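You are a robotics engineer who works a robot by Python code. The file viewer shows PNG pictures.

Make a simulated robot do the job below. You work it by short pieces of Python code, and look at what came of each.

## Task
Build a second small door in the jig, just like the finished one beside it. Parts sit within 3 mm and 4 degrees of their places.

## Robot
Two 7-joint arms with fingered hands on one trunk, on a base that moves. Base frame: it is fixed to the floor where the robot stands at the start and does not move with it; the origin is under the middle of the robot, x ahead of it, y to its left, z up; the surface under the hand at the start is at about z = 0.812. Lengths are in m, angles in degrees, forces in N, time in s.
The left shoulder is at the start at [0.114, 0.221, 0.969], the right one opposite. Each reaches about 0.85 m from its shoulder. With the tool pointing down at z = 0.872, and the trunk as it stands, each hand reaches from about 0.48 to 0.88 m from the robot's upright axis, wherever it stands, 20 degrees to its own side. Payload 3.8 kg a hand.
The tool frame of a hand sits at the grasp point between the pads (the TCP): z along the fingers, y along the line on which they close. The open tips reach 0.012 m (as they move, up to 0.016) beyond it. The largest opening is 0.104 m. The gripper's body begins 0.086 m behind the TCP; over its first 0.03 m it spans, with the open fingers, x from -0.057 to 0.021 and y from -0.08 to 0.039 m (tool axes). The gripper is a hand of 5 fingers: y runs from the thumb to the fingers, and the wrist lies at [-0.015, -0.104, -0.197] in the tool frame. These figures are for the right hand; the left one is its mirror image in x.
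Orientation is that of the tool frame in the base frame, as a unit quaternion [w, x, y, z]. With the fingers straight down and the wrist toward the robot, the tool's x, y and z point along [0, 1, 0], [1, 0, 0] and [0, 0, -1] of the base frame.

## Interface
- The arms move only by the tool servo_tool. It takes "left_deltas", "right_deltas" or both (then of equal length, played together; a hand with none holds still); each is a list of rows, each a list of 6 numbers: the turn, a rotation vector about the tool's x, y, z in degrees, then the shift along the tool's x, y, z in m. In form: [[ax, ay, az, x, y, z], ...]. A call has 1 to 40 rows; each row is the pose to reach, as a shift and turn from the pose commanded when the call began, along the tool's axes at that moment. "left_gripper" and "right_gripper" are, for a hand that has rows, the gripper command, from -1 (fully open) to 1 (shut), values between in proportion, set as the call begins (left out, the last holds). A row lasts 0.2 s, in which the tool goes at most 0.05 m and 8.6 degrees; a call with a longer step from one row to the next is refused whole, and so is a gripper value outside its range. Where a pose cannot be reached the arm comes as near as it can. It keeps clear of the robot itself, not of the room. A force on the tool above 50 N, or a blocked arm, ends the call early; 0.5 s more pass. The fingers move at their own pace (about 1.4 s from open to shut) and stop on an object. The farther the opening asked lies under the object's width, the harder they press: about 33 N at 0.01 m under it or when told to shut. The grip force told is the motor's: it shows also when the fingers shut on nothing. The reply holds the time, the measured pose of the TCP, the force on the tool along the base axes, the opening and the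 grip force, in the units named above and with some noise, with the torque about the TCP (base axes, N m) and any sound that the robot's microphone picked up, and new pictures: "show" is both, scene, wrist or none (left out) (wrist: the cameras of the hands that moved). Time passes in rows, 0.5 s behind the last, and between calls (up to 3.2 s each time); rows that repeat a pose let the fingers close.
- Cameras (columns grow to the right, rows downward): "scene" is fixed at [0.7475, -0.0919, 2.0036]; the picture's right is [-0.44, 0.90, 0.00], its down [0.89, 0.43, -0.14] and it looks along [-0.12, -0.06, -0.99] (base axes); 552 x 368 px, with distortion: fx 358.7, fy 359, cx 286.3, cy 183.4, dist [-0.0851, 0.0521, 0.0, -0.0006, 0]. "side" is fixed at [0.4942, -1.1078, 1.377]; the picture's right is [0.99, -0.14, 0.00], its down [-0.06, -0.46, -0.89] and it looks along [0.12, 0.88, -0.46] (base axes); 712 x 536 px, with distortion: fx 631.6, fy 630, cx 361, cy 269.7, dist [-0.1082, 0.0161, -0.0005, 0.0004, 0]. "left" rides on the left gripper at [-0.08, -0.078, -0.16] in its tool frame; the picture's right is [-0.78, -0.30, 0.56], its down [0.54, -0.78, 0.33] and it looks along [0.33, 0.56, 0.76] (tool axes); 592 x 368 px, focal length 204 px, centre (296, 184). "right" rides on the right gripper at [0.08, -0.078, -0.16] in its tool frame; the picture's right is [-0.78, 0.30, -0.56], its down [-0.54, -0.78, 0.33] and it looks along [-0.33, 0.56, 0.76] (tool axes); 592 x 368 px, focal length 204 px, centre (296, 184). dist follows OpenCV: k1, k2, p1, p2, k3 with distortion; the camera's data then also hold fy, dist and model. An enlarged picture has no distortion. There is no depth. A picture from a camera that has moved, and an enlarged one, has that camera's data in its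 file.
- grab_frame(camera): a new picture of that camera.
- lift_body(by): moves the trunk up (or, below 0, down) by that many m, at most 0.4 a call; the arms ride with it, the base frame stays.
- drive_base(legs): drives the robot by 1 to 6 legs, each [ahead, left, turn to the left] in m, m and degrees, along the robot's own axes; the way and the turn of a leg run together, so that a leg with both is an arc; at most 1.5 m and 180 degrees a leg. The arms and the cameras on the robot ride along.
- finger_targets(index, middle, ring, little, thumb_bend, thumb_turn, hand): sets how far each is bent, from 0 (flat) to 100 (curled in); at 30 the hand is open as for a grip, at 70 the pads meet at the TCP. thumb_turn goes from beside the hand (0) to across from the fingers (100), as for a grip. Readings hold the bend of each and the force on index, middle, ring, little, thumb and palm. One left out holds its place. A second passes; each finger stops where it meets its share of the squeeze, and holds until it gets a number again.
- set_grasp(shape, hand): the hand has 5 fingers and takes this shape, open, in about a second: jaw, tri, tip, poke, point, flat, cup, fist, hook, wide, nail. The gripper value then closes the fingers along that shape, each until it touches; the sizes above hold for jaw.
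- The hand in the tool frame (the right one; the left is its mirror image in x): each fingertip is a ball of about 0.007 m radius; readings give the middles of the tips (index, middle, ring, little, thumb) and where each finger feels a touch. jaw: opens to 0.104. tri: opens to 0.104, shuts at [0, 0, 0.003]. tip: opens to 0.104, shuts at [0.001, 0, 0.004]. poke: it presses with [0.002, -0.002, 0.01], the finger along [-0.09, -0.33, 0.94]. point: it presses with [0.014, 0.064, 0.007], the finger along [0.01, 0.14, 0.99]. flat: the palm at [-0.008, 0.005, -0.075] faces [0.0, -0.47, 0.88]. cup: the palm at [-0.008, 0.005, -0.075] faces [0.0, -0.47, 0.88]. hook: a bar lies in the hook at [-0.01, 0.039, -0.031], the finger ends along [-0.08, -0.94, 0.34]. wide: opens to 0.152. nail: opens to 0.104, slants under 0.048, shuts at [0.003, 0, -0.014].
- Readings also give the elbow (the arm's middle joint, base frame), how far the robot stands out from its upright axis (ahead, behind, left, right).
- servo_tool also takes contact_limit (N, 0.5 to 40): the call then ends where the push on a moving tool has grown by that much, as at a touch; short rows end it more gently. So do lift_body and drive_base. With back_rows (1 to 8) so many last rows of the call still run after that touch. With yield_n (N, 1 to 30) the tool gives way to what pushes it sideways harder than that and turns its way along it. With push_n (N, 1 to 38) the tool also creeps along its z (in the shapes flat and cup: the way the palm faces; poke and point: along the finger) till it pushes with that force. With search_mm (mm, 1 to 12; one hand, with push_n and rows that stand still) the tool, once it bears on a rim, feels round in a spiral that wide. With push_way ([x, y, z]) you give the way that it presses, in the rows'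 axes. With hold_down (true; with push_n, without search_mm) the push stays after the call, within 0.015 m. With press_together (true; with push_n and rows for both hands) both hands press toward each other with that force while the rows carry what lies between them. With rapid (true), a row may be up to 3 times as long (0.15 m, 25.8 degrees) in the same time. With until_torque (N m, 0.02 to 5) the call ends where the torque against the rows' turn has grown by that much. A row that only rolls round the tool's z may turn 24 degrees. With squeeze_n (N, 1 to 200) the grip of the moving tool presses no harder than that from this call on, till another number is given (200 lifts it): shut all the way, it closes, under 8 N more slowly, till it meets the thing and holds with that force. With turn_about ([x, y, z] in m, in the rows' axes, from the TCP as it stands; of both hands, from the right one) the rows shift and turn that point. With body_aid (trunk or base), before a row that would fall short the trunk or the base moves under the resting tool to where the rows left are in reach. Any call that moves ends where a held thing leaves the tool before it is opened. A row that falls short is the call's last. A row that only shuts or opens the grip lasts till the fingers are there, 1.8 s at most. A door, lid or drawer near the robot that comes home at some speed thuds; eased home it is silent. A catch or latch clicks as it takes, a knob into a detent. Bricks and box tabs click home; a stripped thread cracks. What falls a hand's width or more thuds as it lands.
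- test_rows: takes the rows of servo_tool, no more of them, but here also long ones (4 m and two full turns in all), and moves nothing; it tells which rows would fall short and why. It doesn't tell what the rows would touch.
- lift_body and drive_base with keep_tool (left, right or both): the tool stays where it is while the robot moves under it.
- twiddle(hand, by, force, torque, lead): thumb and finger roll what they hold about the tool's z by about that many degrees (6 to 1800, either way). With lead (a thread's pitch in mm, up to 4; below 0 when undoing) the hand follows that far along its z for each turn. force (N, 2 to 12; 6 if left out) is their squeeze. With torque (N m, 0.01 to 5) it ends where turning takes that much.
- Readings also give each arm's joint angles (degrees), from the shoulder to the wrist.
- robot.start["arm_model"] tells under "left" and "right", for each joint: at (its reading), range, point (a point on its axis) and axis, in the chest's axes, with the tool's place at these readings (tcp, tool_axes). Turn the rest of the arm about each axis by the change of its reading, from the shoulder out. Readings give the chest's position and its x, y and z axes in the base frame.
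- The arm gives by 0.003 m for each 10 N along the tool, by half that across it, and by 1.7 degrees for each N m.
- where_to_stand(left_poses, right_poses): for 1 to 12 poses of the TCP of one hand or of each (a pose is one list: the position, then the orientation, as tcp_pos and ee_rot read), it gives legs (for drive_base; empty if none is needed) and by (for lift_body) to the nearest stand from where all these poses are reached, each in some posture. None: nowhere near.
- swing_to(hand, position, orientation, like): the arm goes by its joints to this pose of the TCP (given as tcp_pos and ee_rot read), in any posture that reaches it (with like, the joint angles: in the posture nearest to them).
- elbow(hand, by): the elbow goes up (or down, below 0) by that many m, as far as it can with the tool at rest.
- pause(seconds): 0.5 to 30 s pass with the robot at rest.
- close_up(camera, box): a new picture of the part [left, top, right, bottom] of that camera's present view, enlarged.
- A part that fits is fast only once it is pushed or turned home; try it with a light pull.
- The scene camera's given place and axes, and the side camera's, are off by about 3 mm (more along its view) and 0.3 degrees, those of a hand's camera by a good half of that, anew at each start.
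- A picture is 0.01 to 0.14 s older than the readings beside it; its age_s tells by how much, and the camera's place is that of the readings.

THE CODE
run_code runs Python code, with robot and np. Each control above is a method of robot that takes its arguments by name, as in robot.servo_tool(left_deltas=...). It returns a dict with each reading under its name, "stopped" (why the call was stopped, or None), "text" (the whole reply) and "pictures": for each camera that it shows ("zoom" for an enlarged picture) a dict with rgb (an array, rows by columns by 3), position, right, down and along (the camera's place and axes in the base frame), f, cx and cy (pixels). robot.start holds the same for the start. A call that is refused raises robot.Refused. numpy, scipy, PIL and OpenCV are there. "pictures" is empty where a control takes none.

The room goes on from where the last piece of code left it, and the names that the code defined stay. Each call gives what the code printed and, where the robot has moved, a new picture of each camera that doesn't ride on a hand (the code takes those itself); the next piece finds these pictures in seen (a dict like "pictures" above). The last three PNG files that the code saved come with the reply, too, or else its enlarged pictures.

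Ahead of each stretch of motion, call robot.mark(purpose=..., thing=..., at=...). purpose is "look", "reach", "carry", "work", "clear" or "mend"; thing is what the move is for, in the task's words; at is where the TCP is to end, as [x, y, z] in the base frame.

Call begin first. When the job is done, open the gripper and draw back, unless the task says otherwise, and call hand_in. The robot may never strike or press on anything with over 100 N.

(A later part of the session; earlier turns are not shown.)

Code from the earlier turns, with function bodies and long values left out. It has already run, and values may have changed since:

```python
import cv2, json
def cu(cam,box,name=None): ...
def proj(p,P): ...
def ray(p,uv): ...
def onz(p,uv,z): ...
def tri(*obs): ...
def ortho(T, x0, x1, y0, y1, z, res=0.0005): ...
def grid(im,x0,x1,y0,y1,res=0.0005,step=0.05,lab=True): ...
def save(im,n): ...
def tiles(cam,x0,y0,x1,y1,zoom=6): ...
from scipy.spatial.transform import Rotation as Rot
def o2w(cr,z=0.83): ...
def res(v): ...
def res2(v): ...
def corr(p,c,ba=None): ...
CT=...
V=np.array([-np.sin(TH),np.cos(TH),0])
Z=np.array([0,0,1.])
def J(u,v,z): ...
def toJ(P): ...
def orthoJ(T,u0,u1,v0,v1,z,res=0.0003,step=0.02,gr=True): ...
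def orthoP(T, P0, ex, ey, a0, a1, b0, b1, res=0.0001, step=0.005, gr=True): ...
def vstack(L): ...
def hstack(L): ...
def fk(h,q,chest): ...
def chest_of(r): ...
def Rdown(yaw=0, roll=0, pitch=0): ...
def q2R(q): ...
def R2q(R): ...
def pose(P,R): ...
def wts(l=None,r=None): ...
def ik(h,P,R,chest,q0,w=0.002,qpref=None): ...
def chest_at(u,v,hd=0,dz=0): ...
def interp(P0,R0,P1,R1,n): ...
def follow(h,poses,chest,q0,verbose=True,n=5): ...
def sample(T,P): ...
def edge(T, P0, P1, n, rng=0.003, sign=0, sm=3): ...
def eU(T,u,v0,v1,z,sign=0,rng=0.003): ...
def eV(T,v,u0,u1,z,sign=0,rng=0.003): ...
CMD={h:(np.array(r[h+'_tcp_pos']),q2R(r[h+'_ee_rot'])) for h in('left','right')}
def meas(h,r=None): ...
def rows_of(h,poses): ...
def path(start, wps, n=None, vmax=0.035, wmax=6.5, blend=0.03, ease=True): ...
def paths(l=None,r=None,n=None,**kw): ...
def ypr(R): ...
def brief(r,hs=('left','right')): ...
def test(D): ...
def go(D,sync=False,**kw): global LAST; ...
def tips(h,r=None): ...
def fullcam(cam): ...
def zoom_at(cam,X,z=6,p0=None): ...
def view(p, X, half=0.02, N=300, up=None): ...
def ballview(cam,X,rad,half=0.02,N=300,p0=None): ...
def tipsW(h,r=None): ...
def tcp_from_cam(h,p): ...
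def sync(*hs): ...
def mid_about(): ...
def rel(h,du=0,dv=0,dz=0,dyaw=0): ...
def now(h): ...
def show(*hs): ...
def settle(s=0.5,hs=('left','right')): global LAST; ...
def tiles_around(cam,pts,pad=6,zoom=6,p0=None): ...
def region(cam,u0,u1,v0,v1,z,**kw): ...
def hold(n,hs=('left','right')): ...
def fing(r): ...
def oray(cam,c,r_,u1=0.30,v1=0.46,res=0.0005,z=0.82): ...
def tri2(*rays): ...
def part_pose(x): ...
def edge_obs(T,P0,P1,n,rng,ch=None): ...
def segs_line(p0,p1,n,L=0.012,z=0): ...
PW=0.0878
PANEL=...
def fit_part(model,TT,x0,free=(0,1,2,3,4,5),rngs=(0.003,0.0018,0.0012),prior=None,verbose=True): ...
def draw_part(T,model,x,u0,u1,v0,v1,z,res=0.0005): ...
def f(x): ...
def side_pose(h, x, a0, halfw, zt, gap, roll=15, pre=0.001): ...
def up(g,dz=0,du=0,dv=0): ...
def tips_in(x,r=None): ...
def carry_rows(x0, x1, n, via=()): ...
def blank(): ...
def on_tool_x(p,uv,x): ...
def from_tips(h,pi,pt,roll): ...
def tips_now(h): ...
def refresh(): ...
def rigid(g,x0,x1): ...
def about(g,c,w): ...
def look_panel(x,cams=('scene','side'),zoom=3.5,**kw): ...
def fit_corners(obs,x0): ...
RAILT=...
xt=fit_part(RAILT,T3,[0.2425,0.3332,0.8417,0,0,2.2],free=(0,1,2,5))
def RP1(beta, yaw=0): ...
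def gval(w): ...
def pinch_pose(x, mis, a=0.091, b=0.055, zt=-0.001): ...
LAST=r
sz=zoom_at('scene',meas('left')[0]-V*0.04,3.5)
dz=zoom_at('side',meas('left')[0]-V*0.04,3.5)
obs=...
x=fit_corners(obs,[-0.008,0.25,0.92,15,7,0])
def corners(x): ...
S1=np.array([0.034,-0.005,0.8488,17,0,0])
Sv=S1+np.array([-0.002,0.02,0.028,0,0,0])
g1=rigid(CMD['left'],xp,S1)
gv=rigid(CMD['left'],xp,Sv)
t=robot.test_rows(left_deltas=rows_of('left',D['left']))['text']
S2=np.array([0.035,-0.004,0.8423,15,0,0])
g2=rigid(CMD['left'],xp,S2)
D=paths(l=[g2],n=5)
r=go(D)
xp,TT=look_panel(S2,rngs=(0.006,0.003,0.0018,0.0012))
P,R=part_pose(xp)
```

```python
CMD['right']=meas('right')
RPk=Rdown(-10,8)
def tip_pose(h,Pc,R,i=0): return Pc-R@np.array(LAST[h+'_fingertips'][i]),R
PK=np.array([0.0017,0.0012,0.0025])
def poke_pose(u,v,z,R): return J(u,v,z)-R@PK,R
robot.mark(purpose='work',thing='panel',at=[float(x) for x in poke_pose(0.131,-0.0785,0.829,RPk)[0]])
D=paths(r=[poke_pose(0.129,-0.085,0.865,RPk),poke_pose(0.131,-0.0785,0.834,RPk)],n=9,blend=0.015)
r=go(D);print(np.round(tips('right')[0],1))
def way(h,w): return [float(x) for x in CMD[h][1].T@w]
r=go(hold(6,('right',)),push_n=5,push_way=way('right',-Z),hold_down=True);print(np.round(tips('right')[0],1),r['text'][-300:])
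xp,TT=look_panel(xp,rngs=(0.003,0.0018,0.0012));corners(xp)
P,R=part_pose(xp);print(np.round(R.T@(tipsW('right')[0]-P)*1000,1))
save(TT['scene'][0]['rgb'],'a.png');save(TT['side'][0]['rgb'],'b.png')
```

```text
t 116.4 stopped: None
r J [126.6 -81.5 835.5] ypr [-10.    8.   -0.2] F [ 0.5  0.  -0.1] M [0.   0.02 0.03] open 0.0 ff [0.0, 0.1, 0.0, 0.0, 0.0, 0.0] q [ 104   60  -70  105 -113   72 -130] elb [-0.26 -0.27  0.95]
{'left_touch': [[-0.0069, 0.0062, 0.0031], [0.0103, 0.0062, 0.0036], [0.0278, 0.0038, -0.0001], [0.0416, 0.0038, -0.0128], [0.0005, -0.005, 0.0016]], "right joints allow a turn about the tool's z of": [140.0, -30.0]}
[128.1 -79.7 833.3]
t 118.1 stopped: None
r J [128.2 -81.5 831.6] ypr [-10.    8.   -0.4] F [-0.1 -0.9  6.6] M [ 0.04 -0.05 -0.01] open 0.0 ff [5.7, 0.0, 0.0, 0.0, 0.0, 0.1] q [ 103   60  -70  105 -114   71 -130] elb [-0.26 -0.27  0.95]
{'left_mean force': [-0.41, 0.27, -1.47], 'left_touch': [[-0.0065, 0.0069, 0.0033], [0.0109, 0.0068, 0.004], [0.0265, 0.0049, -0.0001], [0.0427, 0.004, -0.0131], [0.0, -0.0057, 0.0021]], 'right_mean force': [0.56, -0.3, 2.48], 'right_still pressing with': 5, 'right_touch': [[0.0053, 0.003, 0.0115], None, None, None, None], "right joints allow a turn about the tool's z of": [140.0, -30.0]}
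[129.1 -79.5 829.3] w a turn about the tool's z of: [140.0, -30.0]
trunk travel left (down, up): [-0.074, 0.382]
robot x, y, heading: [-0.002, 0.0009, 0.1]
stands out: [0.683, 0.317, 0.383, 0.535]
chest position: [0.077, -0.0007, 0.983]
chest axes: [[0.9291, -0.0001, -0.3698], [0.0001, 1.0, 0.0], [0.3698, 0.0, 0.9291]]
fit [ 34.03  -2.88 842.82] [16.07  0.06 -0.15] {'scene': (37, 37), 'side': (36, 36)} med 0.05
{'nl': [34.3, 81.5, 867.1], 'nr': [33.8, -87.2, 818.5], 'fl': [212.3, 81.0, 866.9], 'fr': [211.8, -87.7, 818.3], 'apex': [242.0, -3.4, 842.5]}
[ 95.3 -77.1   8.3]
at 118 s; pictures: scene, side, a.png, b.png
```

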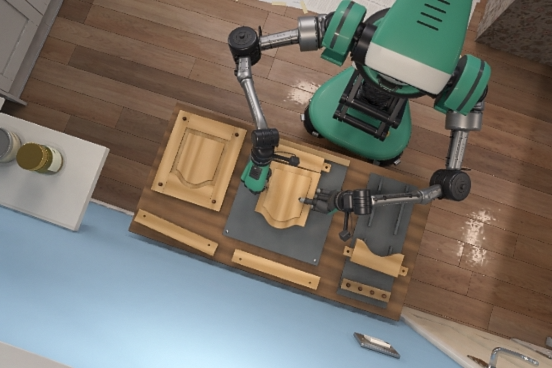

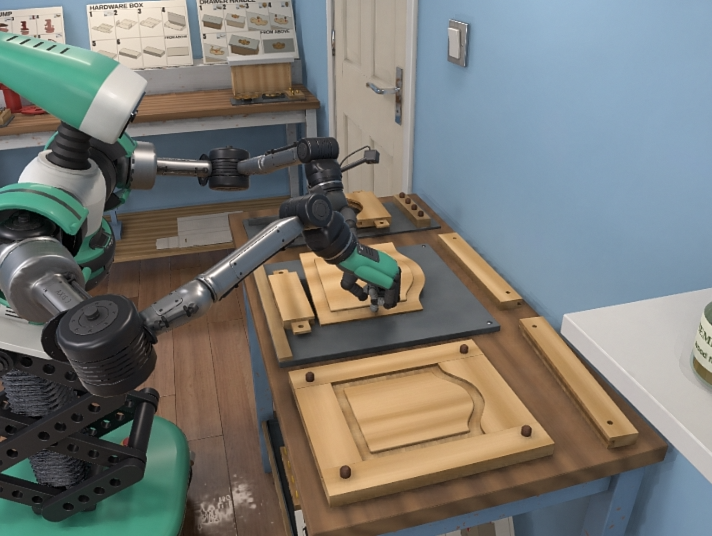

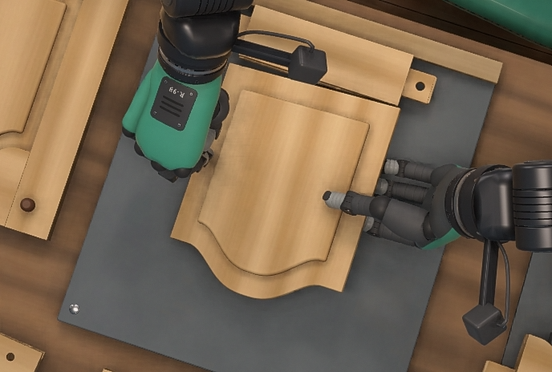

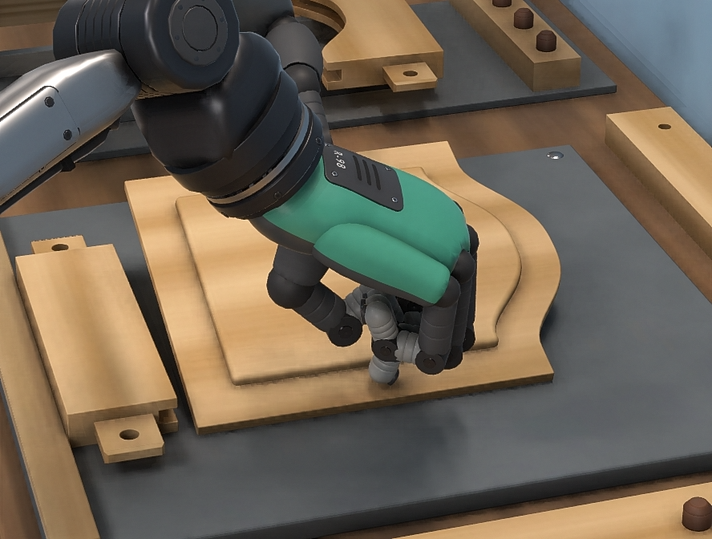

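```python
CMD['left']=meas('left')
def RP1r(beta,roll): return Rot.from_rotvec(-V*np.radians(roll)).as_matrix()@RP1(beta)
print(ypr(RP1r(38,3)),ypr(CMD['left'][1]))
Rw=RP1r(38,3)
w1=(J(0.1376,0.051,0.855),RP1r(28,4));w2=(J(0.1376,0.050,0.8432),Rw);w3=(J(0.1376,0.094,0.8432),Rw);w4=(J(0.1376,0.112,0.875),Rw)
Dl=path(CMD['left'],[w1,w2],n=8,blend=0.004)+path(w2,[w3,w4],n=9,blend=0.008)
K=np.array([[-.006,.019,.004],[.028,.019,.0],[.043,.021,-.013],[.011,.030,-.009],[.028,.030,-.012],[.011,.041,-.034],[.028,.041,-.037]])
print([round(min(toJ(p+Rr@k_)[2] for k_ in K)*1000-7,1) for p,Rr in Dl])
t=robot.test_rows(left_deltas=rows_of('left',Dl))['text'];print(t)
robot.mark(purpose='clear',thing='panel',at=[float(x) for x in w4[0]])
if t.startswith('every row'):
    r=go({'left':Dl},left_gripper=gval(0.024));brief(r,('right',))
    xp,TT=look_panel(np.array([0.034,-0.001,0.831,8.3,0,0]),rngs=(0.005,0.003,0.0018,0.0012));corners(xp)
    save(TT['scene'][0]['rgb'],'a.png');save(TT['side'][0]['rgb'],'b.png')
```

```text
[90. -3. 52.] [91.6583 -4.9929 71.7873]
[np.float64(821.0), np.float64(822.9), np.float64(824.5), np.float64(824.9), np.float64(822.6), np.float64(820.3), np.float64(818.2), np.float64(817.5), np.float64(817.5), np.float64(817.5), np.float64(817.5), np.float64(817.5), np.float64(819.7), np.float64(829.0), np.float64(838.7), np.float64(846.7), np.float64(849.3)]
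every row is in reach
left fingertips at the last pose, as now bent (base frame): [[0.628, -0.024, 0.866], [0.613, -0.029, 0.865], [0.596, -0.027, 0.868], [0.579, -0.021, 0.876], [0.624, -0.037, 0.883]]
t 122.0 stopped: None
l J [136.3 113.3 876.8] ypr [90.1 -2.5 51.9] F [ 1.   0.2 -0.3] M [ 0.02 -0.   -0.02] open 0.0253 ff [0.1, 0.0, 0.0, 0.0, 0.0, 0.0] q [107  20 -64  80  85 -98 156] elb [-0.04  0.47  0.96]
{'right_still pressing with': 5, 'right_touch': [[0.0051, 0.0045, 0.0111], None, None, None, None], "left joints allow a turn about the tool's z of": [360.0, -30.0]}
t 122.0 stopped: None
r J [127.6 -81.  829.9] ypr [-9.9  8.  -0.4] F [-0.5  0.1  4.2] M [ 0.01 -0.02 -0.01] open 0.0 ff [4.4, 0.0, 0.0, 0.0, 0.0, 0.1] q [ 103   60  -70  105 -114   71 -130] elb [-0.26 -0.27  0.95]
{'right_still pressing with': 5, 'right_touch': [[0.0051, 0.0045, 0.0111], None, None, None, None], "left joints allow a turn about the tool's z of": [360.0, -30.0]}
fit [ 34.3   -0.26 832.37] [ 8.85  0.12 -0.12] {'scene': (38, 38), 'side': (35, 35)} med 0.07
{'nl': [34.5, 86.5, 845.9], 'nr': [34.1, -87.0, 818.9], 'fl': [212.5, 86.1, 845.5], 'fr': [212.1, -87.4, 818.5], 'apex': [242.3, -0.7, 831.9]}
at 122 s; pictures: scene, side, a.png, b.png
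```

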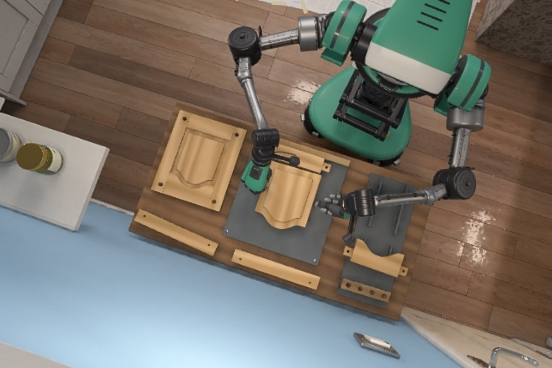

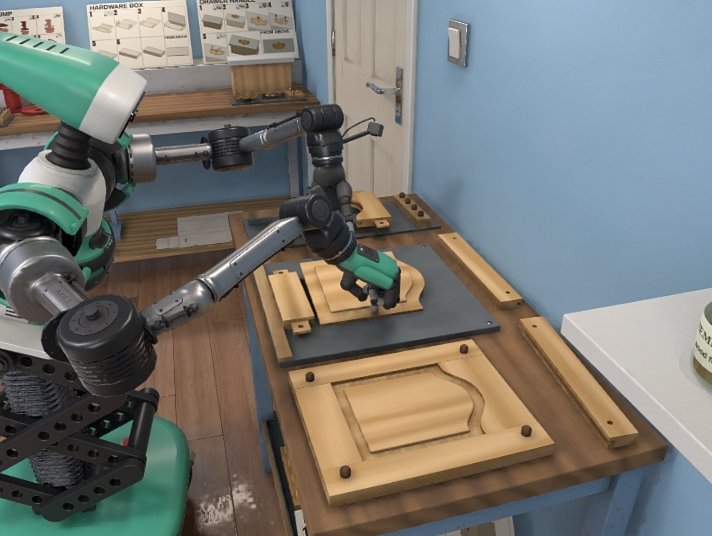

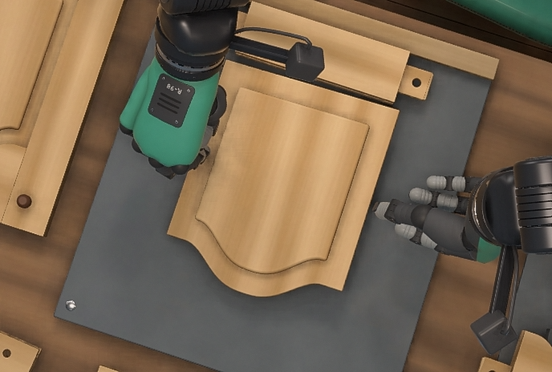

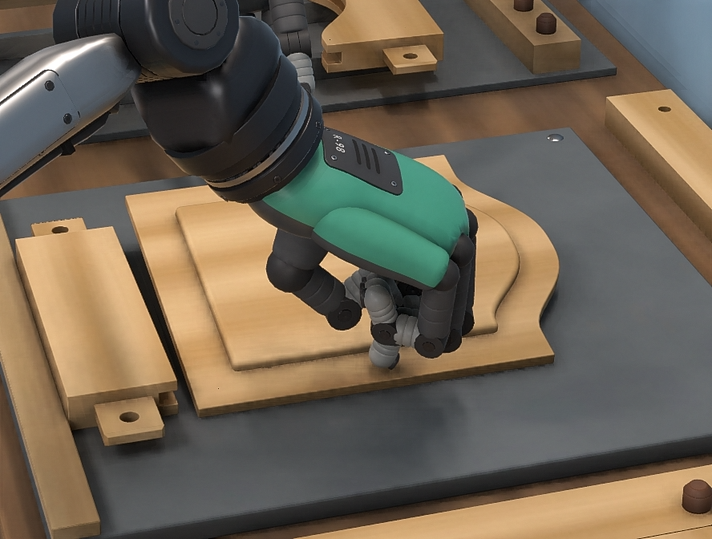

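```python
CMD['right']=meas('right');CMD['left']=meas('left')
robot.mark(purpose='reach',thing='panel',at=[float(x) for x in poke_pose(0.256,0,0.824,RPk)[0]])
a1=up(CMD['right'],0.009)
Dr=path(CMD['right'],[a1],n=6,ease=False)
Dr+=path(a1,[up(a1,0.022,0.005,0.003),poke_pose(0.25,-0.005,0.858,RPk),poke_pose(0.257,0,0.835,RPk)],n=12,blend=0.015)
Dl=path(CMD['left'],[(J(0.14,0.19,0.93),Rot.from_matrix(CMD['left'][1]).as_matrix()@Rot.from_rotvec(0.3*Rot.from_matrix(CMD['left'][1].T@Rdown(0,-15)).as_rotvec()).as_matrix()),(J(0.15,0.40,0.92),Rdown(0,-15))],n=18)
D={'left':Dl,'right':Dr}
t=robot.test_rows(**{h+'_deltas':rows_of(h,p) for h,p in D.items()})['text'];print(t)
if t.startswith('every row'):
    r=go(D,left_gripper=gval(0.075));print(np.round(tips('right')[0],1))
    xp,TT=look_panel(np.array([0.034,-0.001,0.825,0,0,0]),rngs=(0.004,0.0018,0.0012));corners(xp)
    save(TT['scene'][0]['rgb'],'a.png');save(TT['side'][0]['rgb'],'b.png')
```

```text
every row is in reach
left fingertips at the last pose, as now bent (base frame): [[0.617, 0.252, 0.918], [0.615, 0.269, 0.914], [0.614, 0.286, 0.913], [0.612, 0.304, 0.92], [0.578, 0.253, 0.917]]
right fingertips at the last pose, as now bent (base frame): [[0.757, -0.123, 0.83], [0.753, -0.141, 0.878], [0.749, -0.157, 0.884], [0.747, -0.171, 0.889], [0.754, -0.125, 0.874]]
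t 126.1 stopped: None
l J [151.6 399.1 919. ] ypr [ -0.  -14.8  -0.3] F [-0.1  0.3  0.3] M [-0.01 -0.01 -0.01] open 0.0745 ff [0.0, 0.1, 0.0, 0.1, 0.1, 0.0] q [105  69 -59 110  77 -79  52] elb [-0.17  0.68  0.97]
r J [257.1  -2.8 833.4] ypr [-9.8  7.9  0.2] F [ 0.3 -1.3  0.4] M [ 0.01 -0.02 -0.01] open 0.0 ff [0.0, 0.0, 0.0, 0.0, 0.0, 0.1] q [ 108   30  -73   70 -117   70 -136] elb [-0.14 -0.16  0.96]
{"left joints allow a turn about the tool's z of": [130.0, -140.0], "right joints allow a turn about the tool's z of": [70.0, -20.0]}
[256.5   1.2 831.7]
fit [ 34.35   0.93 825.4 ] [ 0.04  0.12 -0.13] {'scene': (37, 37), 'side': (45, 45)} med 0.05
{'nl': [34.5, 88.7, 825.5], 'nr': [34.1, -86.9, 825.3], 'fl': [212.5, 88.3, 825.1], 'fr': [212.1, -87.3, 825.0], 'apex': [242.3, 0.5, 825.0]}
at 126 s; pictures: scene, side, a.png, b.png
```

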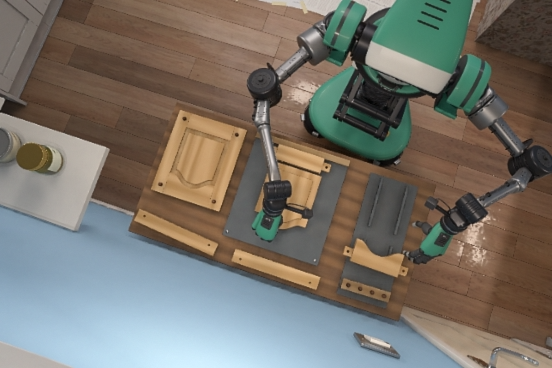

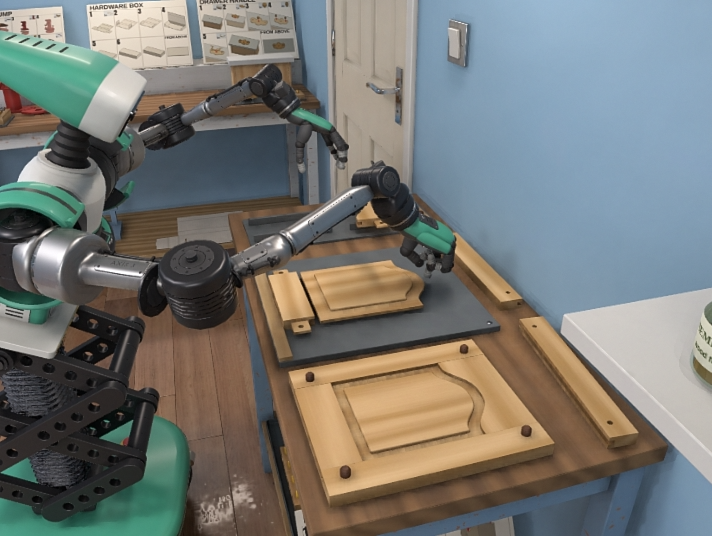

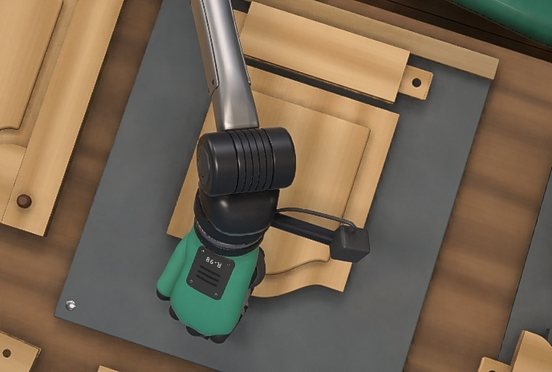

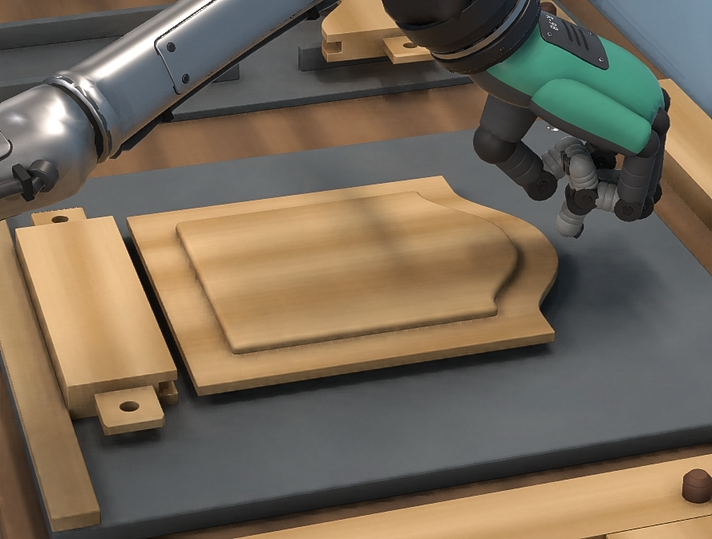

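```python
CMD['right']=meas('right')
p0=poke_pose(0.254,0.0005,0.8238,RPk);p1=poke_pose(0.2335,0.0005,0.8238,RPk)
robot.mark(purpose='work',thing='panel',at=[float(x) for x in p1[0]])
Dr=path(CMD['right'],[p0],n=3)+path(p0,[p1],n=8)
r=go({'right':Dr},contact_limit=4);print(np.round(tips('right')[0],1))
PANEL_IN=[s for s in PANEL if s[0][0]>0.012]
def look_part(model,x,center,cams=('scene','side'),zoom=3.5,**kw):
    P,R=part_pose(x);TT={c:[zoom_at(c,P+R@np.array(center),zoom)] for c in cams};return fit_part(model,TT,x,prior=[.01,.01,.01,5,5,5],**kw),TT
xp,TT=look_part(PANEL_IN,np.array([0.019,0.001,0.8253,0,0,0]),[0.09,0,0],rngs=(0.004,0.0018,0.0012),free=(0,1,5));corners(xp)
RAILB=segs_line((0.026,-0.077),(0.026,0.077),(1,0))+segs_line((-0.026,-0.077),(-0.026,0.077),(-1,0))+segs_line((-0.023,0.08),(0.023,0.08),(0,1))+segs_line((-0.023,-0.08),(0.023,-0.08),(0,-1))
xb=fit_part(RAILB,TT,[0,0,0.8318,0,0,0],free=(0,1,5),rngs=(0.0015,0.001));fit_part(RAILB,{'scene':CT['S'],'side':CT['D']},[0,0,0.8318,0,0,0],free=(0,1,2,5),rngs=(0.0015,0.001))
save(TT['scene'][0]['rgb'],'a.png');save(TT['side'][0]['rgb'],'b.png')
```

```text
t 128.9 stopped: None
r J [230.4   0.6 825.8] ypr [-10.5   7.9   0.3] F [0.7 0.8 0.1] M [0.02 0.06 0.  ] open 0.0 ff [0.7, 0.0, 0.0, 0.1, 0.0, 0.0] q [ 106   34  -74   79 -119   71 -131] elb [-0.16 -0.18  0.95]
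{'right_touch': [[0.0013, -0.0046, 0.0027], None, None, None, None], "right joints allow a turn about the tool's z of": [80.0, -30.0]}
[232.6   3.  823.2]
fit [ 16.75   0.87 825.3 ] [ 0.   0.  -0.1] {'scene': (24, 24), 'side': (28, 28)} med 0.03
{'nl': [16.9, 88.7, 825.3], 'nr': [16.6, -86.9, 825.3], 'fl': [194.9, 88.4, 825.3], 'fr': [194.6, -87.2, 825.3], 'apex': [224.8, 0.5, 825.3]}
fit [ -0.34  -0.18 831.8 ] [ 0.    0.   -0.08] {'scene': (27, 26), 'side': (30, 30)} med 0.15
fit [  0.09  -0.02 832.04] [ 0.    0.   -0.01] {'scene': (20, 20), 'side': (30, 30)} med 0.08
at 129 s; pictures: scene, side, a.png, b.png
```

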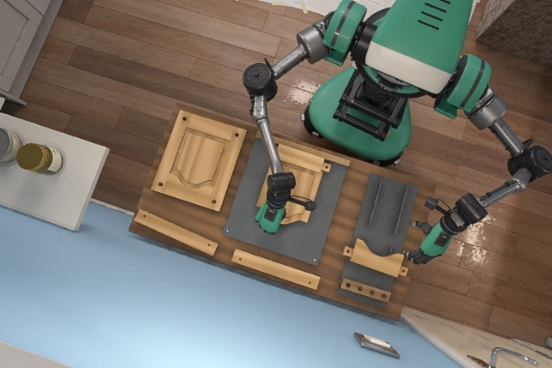

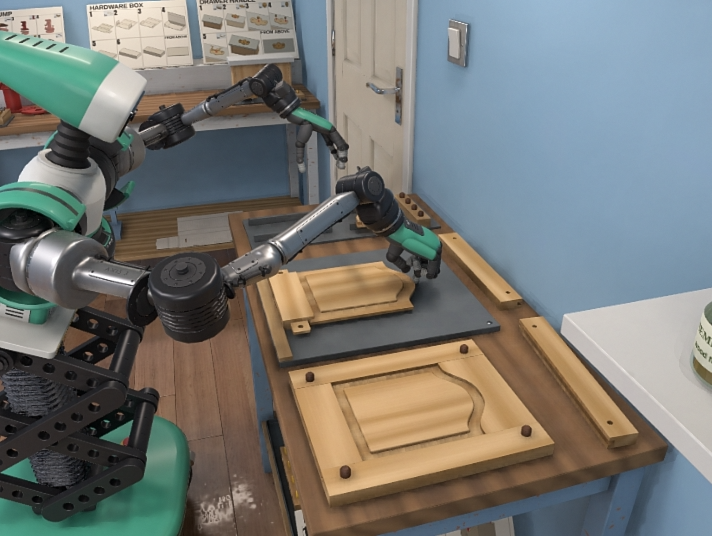

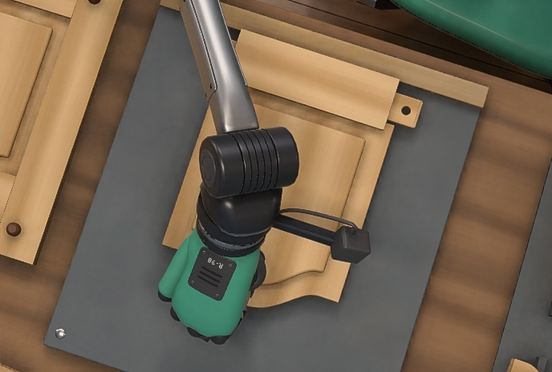

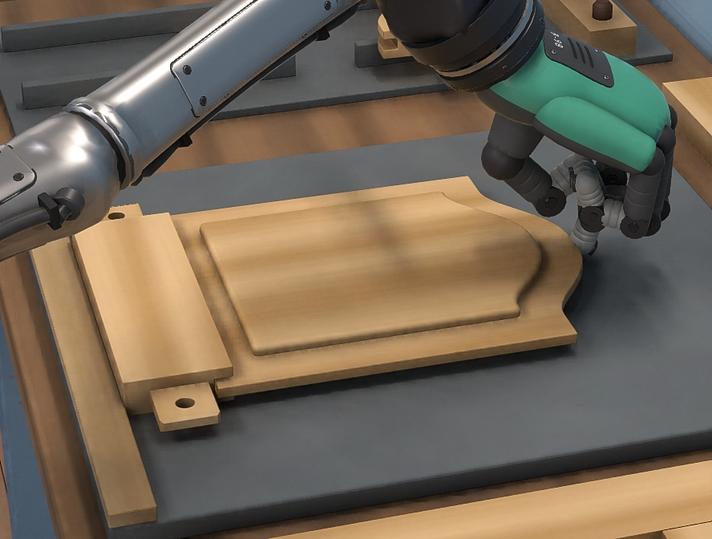

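```python
def trial(u,v,hd):
    ch=chest_at(u,v,hd);print('stand',u,v,hd)
    follow('left',[('trpick',J(0.245,0.335,0.838),Rdown(2.4)),('trput',J(0.272,0,0.828),Rdown()),('poke',J(0.27,0.06,0.825),Rdown(0,-15)),('A',J(0.369,0.0375,0.817),Rdown(0,0,-4)),('Aput',J(0.119,0.134,0.83),Rdown(-90)),('pokeS',J(0.119,0.13,0.825),Rdown(0,-15)),('peg4',J(0.344,0.395,0.837),Rdown(0)),('h1',J(0.238,-0.095,0.842),Rdown(-20)),('h2',J(0,0.095,0.842),Rdown(-45)),('h3',J(0,-0.095,0.842),Rdown(-45))],ch,LAST['left_joint angles'],n=4)
    follow('right',[('poke',J(0.27,-0.06,0.825),Rdown(0,15)),('B',J(0.353,-0.312,0.817),Rdown(-5)),('mid',J(0.25,-0.2,0.88),Rdown(-50)),('Bput',J(0.119,-0.134,0.83),Rdown(-90)),('pokeS',J(0.119,-0.13,0.825),Rdown(0,15))],ch,LAST['right_joint angles'],n=4)
trial(-0.39,0.02,0);trial(-0.39,0.0,-7.8)
```

```text
stand -0.39 0.02 0
l trpick err 0.0/0.0 [100  68 -66 103  67 -74  37] elbow [-0.14  0.5   0.95] sw 0.431
l trput err 0.0/0.0 [113  18 -82  85  57 -83  67] elbow [0.01 0.3  0.98] sw 0.498
l poke err 0.0/0.0 [106  36 -76  97  60 -71  67] elbow [-0.02  0.39  0.95] sw 0.456
l A err 0.0/0.0 [112  14 -83  64  55 -70  54] elbow [0.02 0.28 0.97] sw 0.558
l Aput err 0.0/0.0 [ 99  55 -65 108 110 -77 -38] elbow [-0.09  0.47  0.94] sw 0.411
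l pokeS err 0.0/0.0 [ 98  63 -67 135  62 -77  76] elbow [-0.12  0.49  0.94] sw 0.294
l peg4 err 0.0/0.0 [105  53 -67  69  71 -69  15] elbow [-0.08  0.46  0.96] sw 0.544
l h1 err 0.0/0.0 [111   8 -78  81  59 -78  52] elbow [0.02 0.25 0.97] sw 0.511
l h2 err 12.5/12.5 [ 170   57 -129  144   99  -46   37] elbow [-0.16  0.47  1.11] sw 0.250
l h3 err 0.0/2.1 [ 164   13 -113  126   90  -39   74] elbow [-0.08  0.28  1.19] sw 0.335
r poke err 0.0/0.0 [ 102   42  -72   99 -119   71 -118] elbow [-0.04 -0.37  0.94] sw 0.447
r B err 0.0/0.0 [ 105   50  -72   72 -115   68 -152] elbow [-0.06 -0.41  0.96] sw 0.536
r mid err 0.0/0.0 [ 113   41  -74   95 -126  112  -88] elbow [-0.03 -0.37  0.98] sw 0.463
r Bput err 0.0/0.0 [ 137   31 -108  107  -83  115  -21] elbow [-0.03 -0.33  1.07] sw 0.418
r pokeS err 0.0/0.0 [ 139   72 -110  136 -109   61 -105] elbow [-0.17 -0.47  1.01] sw 0.291
stand -0.39 0.0 -7.8
l trpick err 0.0/0.0 [ 97  85 -64 108  72 -70  34] elbow [-0.15  0.48  0.97] sw 0.415
l trput err 0.0/0.0 [109  34 -78  97  55 -87  68] elbow [0.03 0.31 0.97] sw 0.456
l poke err 0.0/0.0 [101  53 -71 107  61 -72  67] elbow [-0.02  0.39  0.94] sw 0.419
l A err 0.0/0.0 [108  32 -78  78  51 -75  55] elbow [0.03 0.3  0.96] sw 0.519
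l Aput err 0.0/0.0 [ 96  73 -63 115 115 -75 -42] elbow [-0.1   0.46  0.95] sw 0.384
l pokeS err 0.0/0.0 [ 95  84 -64 142  67 -71  74] elbow [-0.15  0.48  0.97] sw 0.262
l peg4 err 0.0/0.0 [101  69 -64  74  74 -68  12] elbow [-0.08  0.45  0.96] sw 0.530
l h1 err 0.0/0.0 [112  25 -80  94  61 -80  57] elbow [0.04 0.26 0.98] sw 0.467
l h2 err 33.4/33.4 [ 170   77 -129  144  103  -63   26] elbow [-0.15  0.47  1.03] sw 0.250
l h3 err 0.0/26.5 [ 165   27 -117  136   86  -44   77] elbow [-0.06  0.29  1.18] sw 0.289
r poke err 0.0/0.0 [ 104   25  -74   89 -120   71 -119] elbow [-0.04 -0.37  0.94] sw 0.484
r B err 0.0/0.0 [ 108   33  -74   63 -116   67 -152] elbow [-0.07 -0.4   0.96] sw 0.560
r mid err 0.0/0.0 [ 115   24  -77   85 -127  110  -89] elbow [-0.04 -0.37  0.99] sw 0.499
r Bput err 0.0/0.0 [ 133   15 -104   96  -84  115  -24] elbow [-0.04 -0.32  1.07] sw 0.461
r pokeS err 0.0/0.0 [ 133   54 -104  129 -110   59 -100] elbow [-0.15 -0.48  1.03] sw 0.324
at 129 s; pictures: none, as the robot has not moved
```

```python
def trial(u,v,hd):
    ch=chest_at(u,v,hd);print('stand',u,v,hd)
    follow('left',[('trpick',J(0.245,0.335,0.838),Rdown(2.4)),('trput',J(0.272,0,0.828),Rdown()),('A',J(0.369,0.0375,0.817),Rdown(0,0,-4)),('Aput',J(0.119,0.134,0.83),Rdown(-90)),('pokeS',J(0.119,0.13,0.825),Rdown(-30,-10)),('peg4',J(0.344,0.395,0.837),Rdown(0)),('h1',J(0.238,-0.095,0.842),Rdown(-20)),('h3',J(0,-0.095,0.842),Rdown(-30)),('peg',J(0.344,0.3,0.837),Rdown(0)),('h2',J(0,0.095,0.842),Rdown(-80))],ch,LAST['left_joint angles'],n=4)
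    follow('right',[('poke',J(0.27,-0.06,0.825),Rdown(0,15)),('B',J(0.353,-0.312,0.817),Rdown(-5)),('Bput',J(0.119,-0.134,0.83),Rdown(-90)),('pokeS',J(0.119,-0.13,0.825),Rdown(0,15))],ch,LAST['right_joint angles'],n=4)
trial(-0.43,0.02,0);trial(-0.43,0.02,-4)
print(toJ([LAST['robot x, y, heading'][0],LAST['robot x, y, heading'][1],0]))
```

```text
stand -0.43 0.02 0
l trpick err 0.0/0.0 [102  61 -67  93  66 -74  33] elbow [-0.15  0.48  0.95] sw 0.470
l trput err 0.0/0.0 [112  13 -81  73  55 -80  60] elbow [-0.02  0.28  0.97] sw 0.534
l A err 0.0/0.0 [111   5 -80  45  56 -65  44] elbow [-0.02  0.24  0.97] sw 0.596
l Aput err 0.0/0.0 [ 97  49 -62  98 108 -81 -42] elbow [-0.1   0.44  0.93] sw 0.451
l pokeS err 0.0/0.0 [ 96  59 -65 118  79 -67  32] elbow [-0.14  0.48  0.94] sw 0.370
l peg4 err 0.0/0.0 [110  44 -73  53  74 -65   8] elbow [-0.08  0.42  0.97] sw 0.582
l h1 err 0.0/0.0 [113   4 -80  69  61 -74  46] elbow [-0.02  0.23  0.98] sw 0.545
l h3 err 0.0/0.0 [113  15 -79 120  61 -89  73] elbow [-0.02  0.29  0.98] sw 0.362
l peg err 0.0/0.0 [110  40 -74  62  68 -68  23] elbow [-0.07  0.41  0.97] sw 0.561
l h2 err 0.0/0.0 [101  61 -65 129 103 -69 -12] elbow [-0.15  0.48  0.95] sw 0.320
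r poke err 0.0/0.0 [ 103   36  -72   88 -118   69 -123] elbow [-0.06 -0.35  0.94] sw 0.487
r B err 0.0/0.0 [ 107   41  -72   56 -114   66 -159] elbow [-0.07 -0.37  0.96] sw 0.575
r Bput err 0.0/0.0 [ 134   28 -107   97  -87  115  -28] elbow [-0.06 -0.31  1.07] sw 0.455
r pokeS err 0.0/0.0 [ 136   67 -108  127 -108   59 -108] elbow [-0.18 -0.46  1.02] sw 0.331
stand -0.43 0.02 -4
l trpick err 0.0/0.0 [100  68 -65  97  67 -73  34] elbow [-0.15  0.48  0.96] sw 0.457
l trput err 0.0/0.0 [112  21 -81  79  56 -81  62] elbow [-0.01  0.29  0.97] sw 0.517
l A err 0.0/0.0 [111  14 -81  54  55 -68  48] elbow [-0.01  0.26  0.97] sw 0.579
l Aput err 0.0/0.0 [ 97  57 -63 102 110 -79 -42] elbow [-0.1   0.45  0.94] sw 0.436
l pokeS err 0.0/0.0 [ 97  67 -66 122  81 -65  32] elbow [-0.14  0.48  0.95] sw 0.354
l peg4 err 0.0/0.0 [107  52 -70  59  73 -67   9] elbow [-0.08  0.43  0.97] sw 0.570
l h1 err 0.0/0.0 [112  11 -78  75  60 -76  48] elbow [-0.    0.24  0.98] sw 0.527
l h3 err 0.0/0.0 [111  20 -77 124  61 -92  74] elbow [-0.01  0.28  0.97] sw 0.346
l peg err 0.0/0.0 [108  48 -72  68  67 -69  24] elbow [-0.07  0.41  0.96] sw 0.548
l h2 err 0.0/0.0 [101  69 -65 133 105 -68 -12] elbow [-0.15  0.48  0.96] sw 0.304
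r poke err 0.0/0.0 [ 104   29  -73   83 -118   68 -125] elbow [-0.07 -0.34  0.94] sw 0.503
r B err 0.0/0.0 [ 108   32  -73   49 -114   65 -161] elbow [-0.08 -0.36  0.96] sw 0.588
r Bput err 0.0/0.0 [ 132   22 -105   93  -88  115  -30] elbow [-0.07 -0.31  1.06] sw 0.472
r pokeS err 0.0/0.0 [ 133   60 -105  124 -108   58 -108] elbow [-0.18 -0.46  1.02] sw 0.346
[-0.4785  0.228   0.    ]
at 129 s; pictures: none, as the robot has not moved
```

```python
xt,TT=look_part(RAILT,xt,[0,0,0],zoom=4,free=(0,1,5))
P,R=part_pose(xt)
print('apex',1000*(-0.0195+edge(TT['scene'],P+R@np.array([-0.0195,-0.004,0]),P+R@np.array([-0.0195,0.004,0]),R[:,0],0.003,1)))
CMD['right']=meas('right');CMD['left']=meas('left')
Gt=(P+R@np.array([0.0033,0,0]),Rdown(xt[5],0,-3));Gt[0][2]=0.8378
robot.mark(purpose='reach',thing='top rail',at=[float(x) for x in Gt[0]])
D=paths(l=[up(Gt,0.045),Gt],r=[up(CMD['right'],0.03,0.006),(J(0.21,0.0,0.90),Rdown(-10,12))],n=12,blend=0.015)
for h in D:D[h]+=[D[h][-1]]
r=go(D,left_gripper=gval(0.064));print(r['left_fingertips']);print([np.round(R.T@(t-P)*1000,1).tolist() for t in tipsW('left')])
l=robot.grab_frame(camera='left')['pictures']['left'];lz=zoom_at('left',meas('left')[0],2.5,l);save(lz['rgb'],'a.png')
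save(zoom_at('side',meas('left')[0],6)['rgb'],'b.png')
```

```text
fit [245.52 337.26 841.58] [ 0.    0.   -1.62] {'scene': (24, 24), 'side': (1, 0)} med 0.04
apex -18.86501540226746
t 132.5 stopped: None
l J [246.4 337.4 839.2] ypr [-1.8 -0.2 -3.2] F [-0.5 -1.  -0.2] M [-0.   -0.01 -0.01] open 0.0636 ff [0.0, 0.0, 0.0, 0.1, 0.1, 0.1] q [105  46 -71  92  55 -78  50] elb [-0.09  0.59  0.95]
r J [209.6  -1.4 899.8] ypr [-9.7 12.1 -0.2] F [-0.1  0.2  0. ] M [-0.   -0.01  0.01] open 0.0 ff [0.0, 0.0, 0.0, 0.0, 0.0, 0.1] q [ 111   38  -69   83 -113   77 -131] elb [-0.17 -0.2   0.97]
{"left joints allow a turn about the tool's z of": [100.0, -110.0], "right joints allow a turn about the tool's z of": [90.0, -30.0]}
[[-0.0063, 0.0387, 0.004], [0.0106, 0.039, 0.004], [0.0282, 0.0384, 0.0008], [0.0414, 0.0424, -0.0121], [-0.0002, -0.0389, 0.0026]]
[[39.7, -6.3, -4.2], [40.1, 10.6, -4.3], [39.4, 28.3, -1.2], [42.7, 41.5, 11.8], [-37.8, 0.1, -7.1]]
at 132 s; pictures: scene, side, a.png, b.png
```

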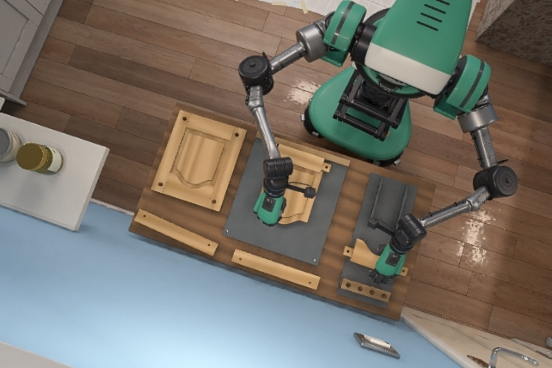

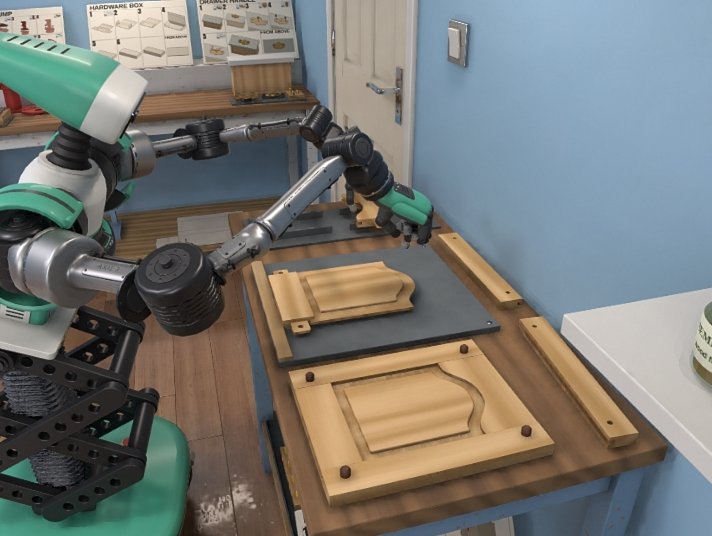

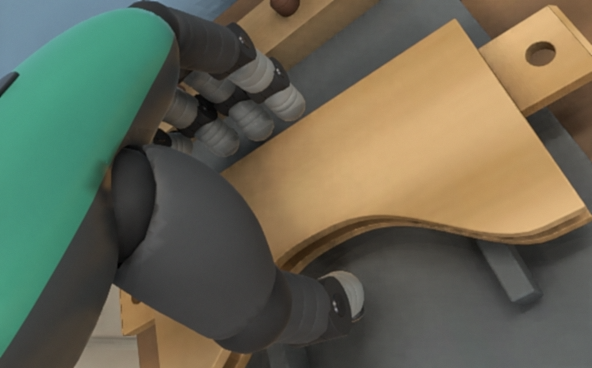

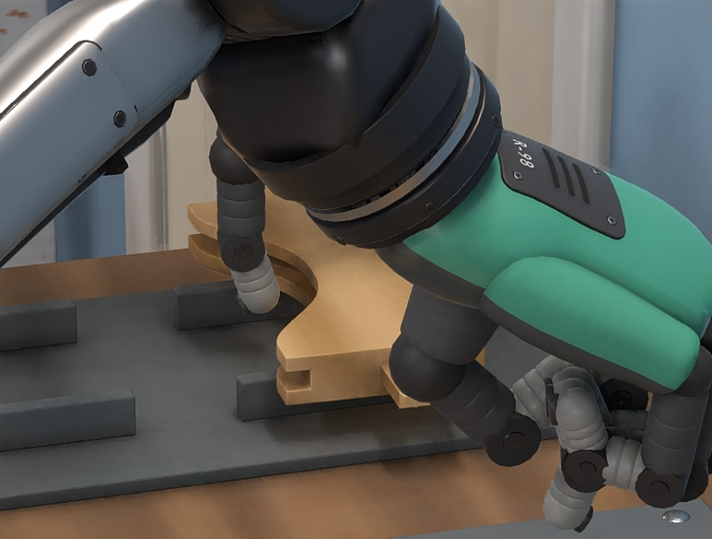

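```python
g=rel('left',0.0024,0,-0.0022)
r=go({'left':[g]*4},left_gripper=gval(0.030));print(r['left_fingertips'],r['left_finger_force'])
robot.mark(purpose='carry',thing='top rail',at=[float(x) for x in J(0.274,0,0.828)])
r=go(paths(l=[rel('left',-0.004,-0.004,0.035)],n=5));print(r['left_fingertips'])
l=robot.grab_frame(camera='left')['pictures']['left'];lz=zoom_at('left',meas('left')[0],2,l);save(lz['rgb'],'a.png')
```

```text
t 133.7 stopped: None
l J [248.1 335.4 836.2] ypr [-1.9 -0.2 -3.2] F [-1.1 -0.4  0.3] M [ 0.02 -0.01  0.03] open 0.0373 ff [16.7, 9.5, 4.6, 0.1, 33.6, 0.0] q [106  46 -72  91  56 -77  50] elb [-0.09  0.59  0.96]
{'left_mean force': [-0.03, 0.15, 0.0], 'left_touch': [[-0.0046, 0.0234, 0.0038], [0.0099, 0.0231, 0.0029], [0.0266, 0.0223, 0.0004], None, [-0.0009, -0.0218, 0.0011]], 'right_mean force': [-0.06, 0.13, 0.15], "left joints allow a turn about the tool's z of": [100.0, -100.0]}
[[-0.0053, 0.028, 0.0037], [0.0107, 0.0263, 0.0032], [0.0266, 0.0273, 0.0002], [0.0422, 0.0251, -0.0121], [-0.0012, -0.026, 0.0016]] 29.5
t 135.1 stopped: None
l J [245.6 334.2 873.7] ypr [-1.8 -0.3 -3.3] F [-0.5  0.2 -1.2] M [-0.02  0.01 -0.03] open 0.0369 ff [12.4, 6.6, 3.3, 0.0, 25.2, 0.1] q [108  45 -70  90  58 -80  49] elb [-0.08  0.59  0.97]
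{'left_touch': [[-0.0066, 0.0221, 0.0038], [0.0107, 0.0215, 0.0029], [0.0279, 0.0227, 0.0], None, [-0.0001, -0.0221, 0.0008]], "left joints allow a turn about the tool's z of": [100.0, -100.0]}
[[-0.0061, 0.027, 0.0036], [0.0109, 0.026, 0.0043], [0.0281, 0.0264, 0.0015], [0.0421, 0.0227, -0.0121], [0.0005, -0.0267, 0.0027]]
at 135 s; pictures: scene, side, a.png
```

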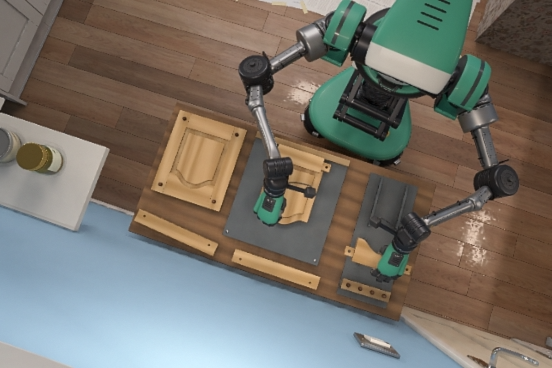

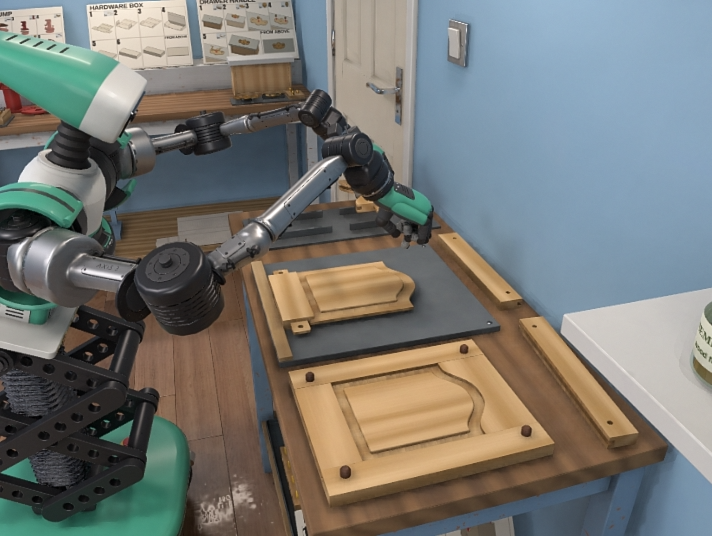

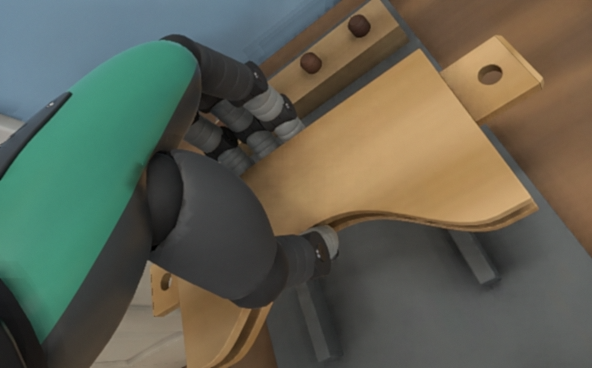

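```python
r=robot.drive_base(legs=[[0.075,-0.206,4.8]]);LAST=r;brief(r)
b_=r['robot x, y, heading'];print(b_,toJ([b_[0],b_[1],0]),b_[2]-7.9)
CMD['left']=meas('left');CMD['right']=meas('right')
Ph,Rh=meas('left')
x0=np.array([*toJ(Ph+Rh@np.array([0,-0.0033,0]))[:2],Ph[2]+0.0045,0,0,ypr(Rh)[0]])
xt,TT=look_part(RAILT,x0,[0,0,0],zoom=4,rngs=(0.005,0.003,0.0015,0.001))
save(TT['scene'][0]['rgb'],'a.png');save(TT['side'][0]['rgb'],'b.png')
```

```text
t 137.4 stopped: None
l J [288.6 187.3 872.9] ypr [ 3.2 -0.2 -3.2] F [ 0.7  0.3 -1.8] M [ 0.02 -0.02 -0.03] open 0.0369 ff [12.6, 6.8, 3.3, 0.1, 25.3, 0.0] q [108  45 -70  90  58 -80  49] elb [-0.06  0.41  0.97]
r J [ 284.  -150.6  900.9] ypr [-4.5 12.1 -0.3] F [-0.8  0.6 -0.1] M [-0.02  0.03  0.  ] open 0.0 ff [0.0, 0.0, 0.0, 0.0, 0.0, 0.0] q [ 111   38  -69   82 -113   76 -131] elb [-0.08 -0.38  0.98]
{'left_touch': [[-0.0058, 0.0229, 0.0038], [0.0112, 0.0224, 0.0019], [0.0284, 0.0218, 0.0003], None, [-0.0005, -0.0227, 0.0005]]}
[0.0843, -0.2005, 5.1] [-0.4207  0.0167  0.    ] -2.8000000000000007
fit [285.15 186.75 877.77] [-0.44  0.78  5.39] {'scene': (17, 16), 'side': (11, 11)} med 0.07
at 137 s; pictures: scene, side, a.png, b.png
```

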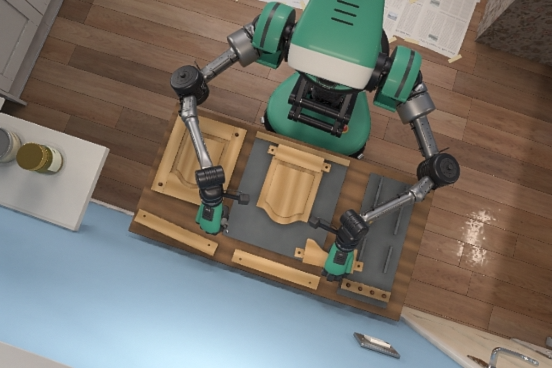

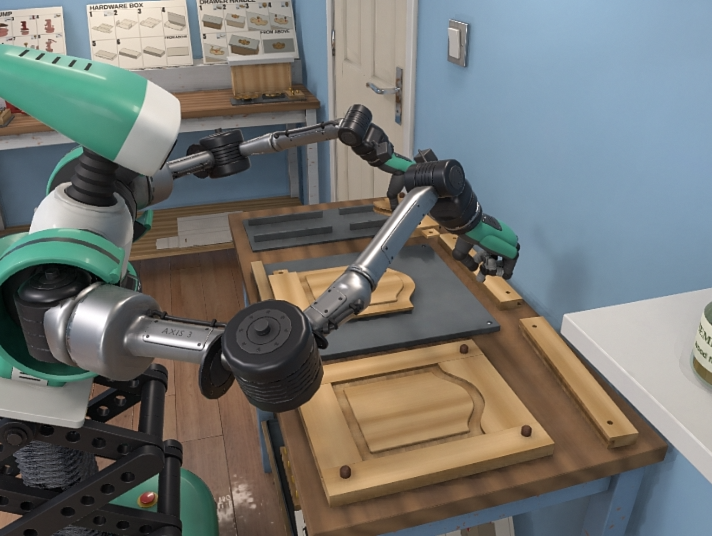

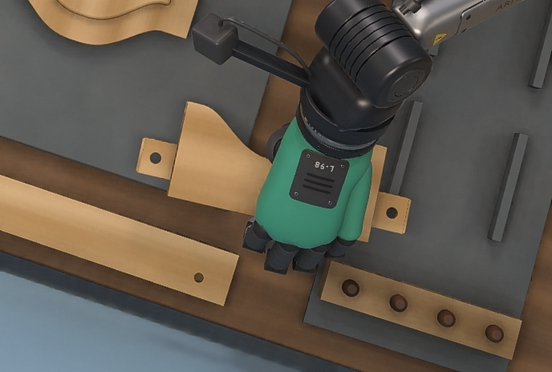

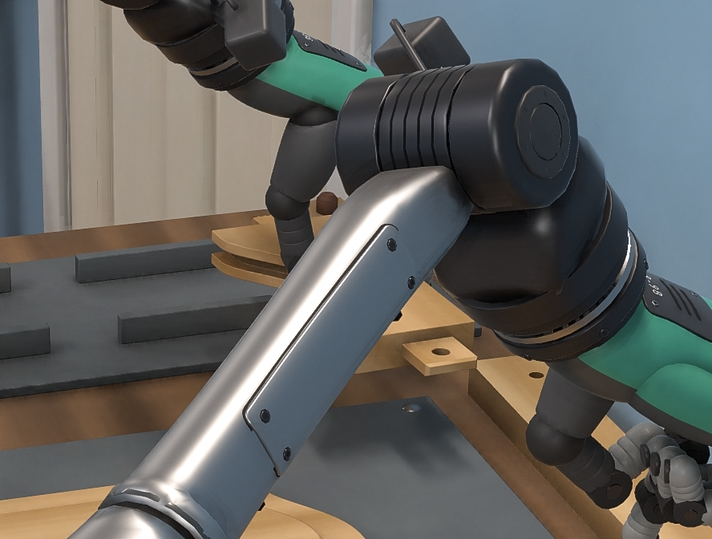

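```python
X1=np.array([0.267,0.0004,0.8318+0.003,0,0,0])
g1=rigid(CMD['left'],xt,X1)
D=paths(l=[up(g1,0.032,0.004,0.012),g1],r=[(J(0.285,-0.21,0.885),Rdown(-10,12))],n=13,blend=0.015)
for h in D:D[h]+=[D[h][-1]]
r=go(D);print(np.round(tips('left')))
xt,TT=look_part(RAILT,X1,[0,0,0],zoom=4,rngs=(0.005,0.003,0.0015,0.001))
save(TT['scene'][0]['rgb'],'a.png');save(TT['side'][0]['rgb'],'b.png')
```

```text
t 140.3 stopped: None
l J [269.9   0.4 829.6] ypr [-2.   0.3 -3.9] F [ 0.   0.1 -1.2] M [-0.   -0.01  0.01] open 0.0369 ff [12.6, 6.6, 3.3, 0.0, 25.3, 0.0] q [108  21 -77  85  49 -82  62] elb [-0.01  0.3   0.96]
r J [ 285.5 -207.7  885.2] ypr [-10.4  12.1   0.2] F [ 0.3 -0.3 -0.4] M [ 0.01 -0.    0.  ] open 0.0 ff [0.1, 0.0, 0.0, 0.1, 0.0, 0.0] q [ 109   44  -68   84 -113   76 -131] elb [-0.1  -0.4   0.97]
{'left_touch': [[-0.0058, 0.0232, 0.0044], [0.0113, 0.0225, 0.0033], [0.028, 0.0225, 0.0], None, [0.0003, -0.0228, 0.0022]], "left joints allow a turn about the tool's z of": [100.0, -80.0], "right joints allow a turn about the tool's z of": [90.0, -30.0]}
[[297.  -7. 828.]
 [297.  10. 827.]
 [297.  28. 830.]
 [293.  42. 843.]
 [243.   2. 825.]]
fit [265.49  -0.55 834.55] [ 0.    0.03 -0.02] {'scene': (17, 17), 'side': (14, 14)} med 0.06
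at 140 s; pictures: scene, side, a.png, b.png
```

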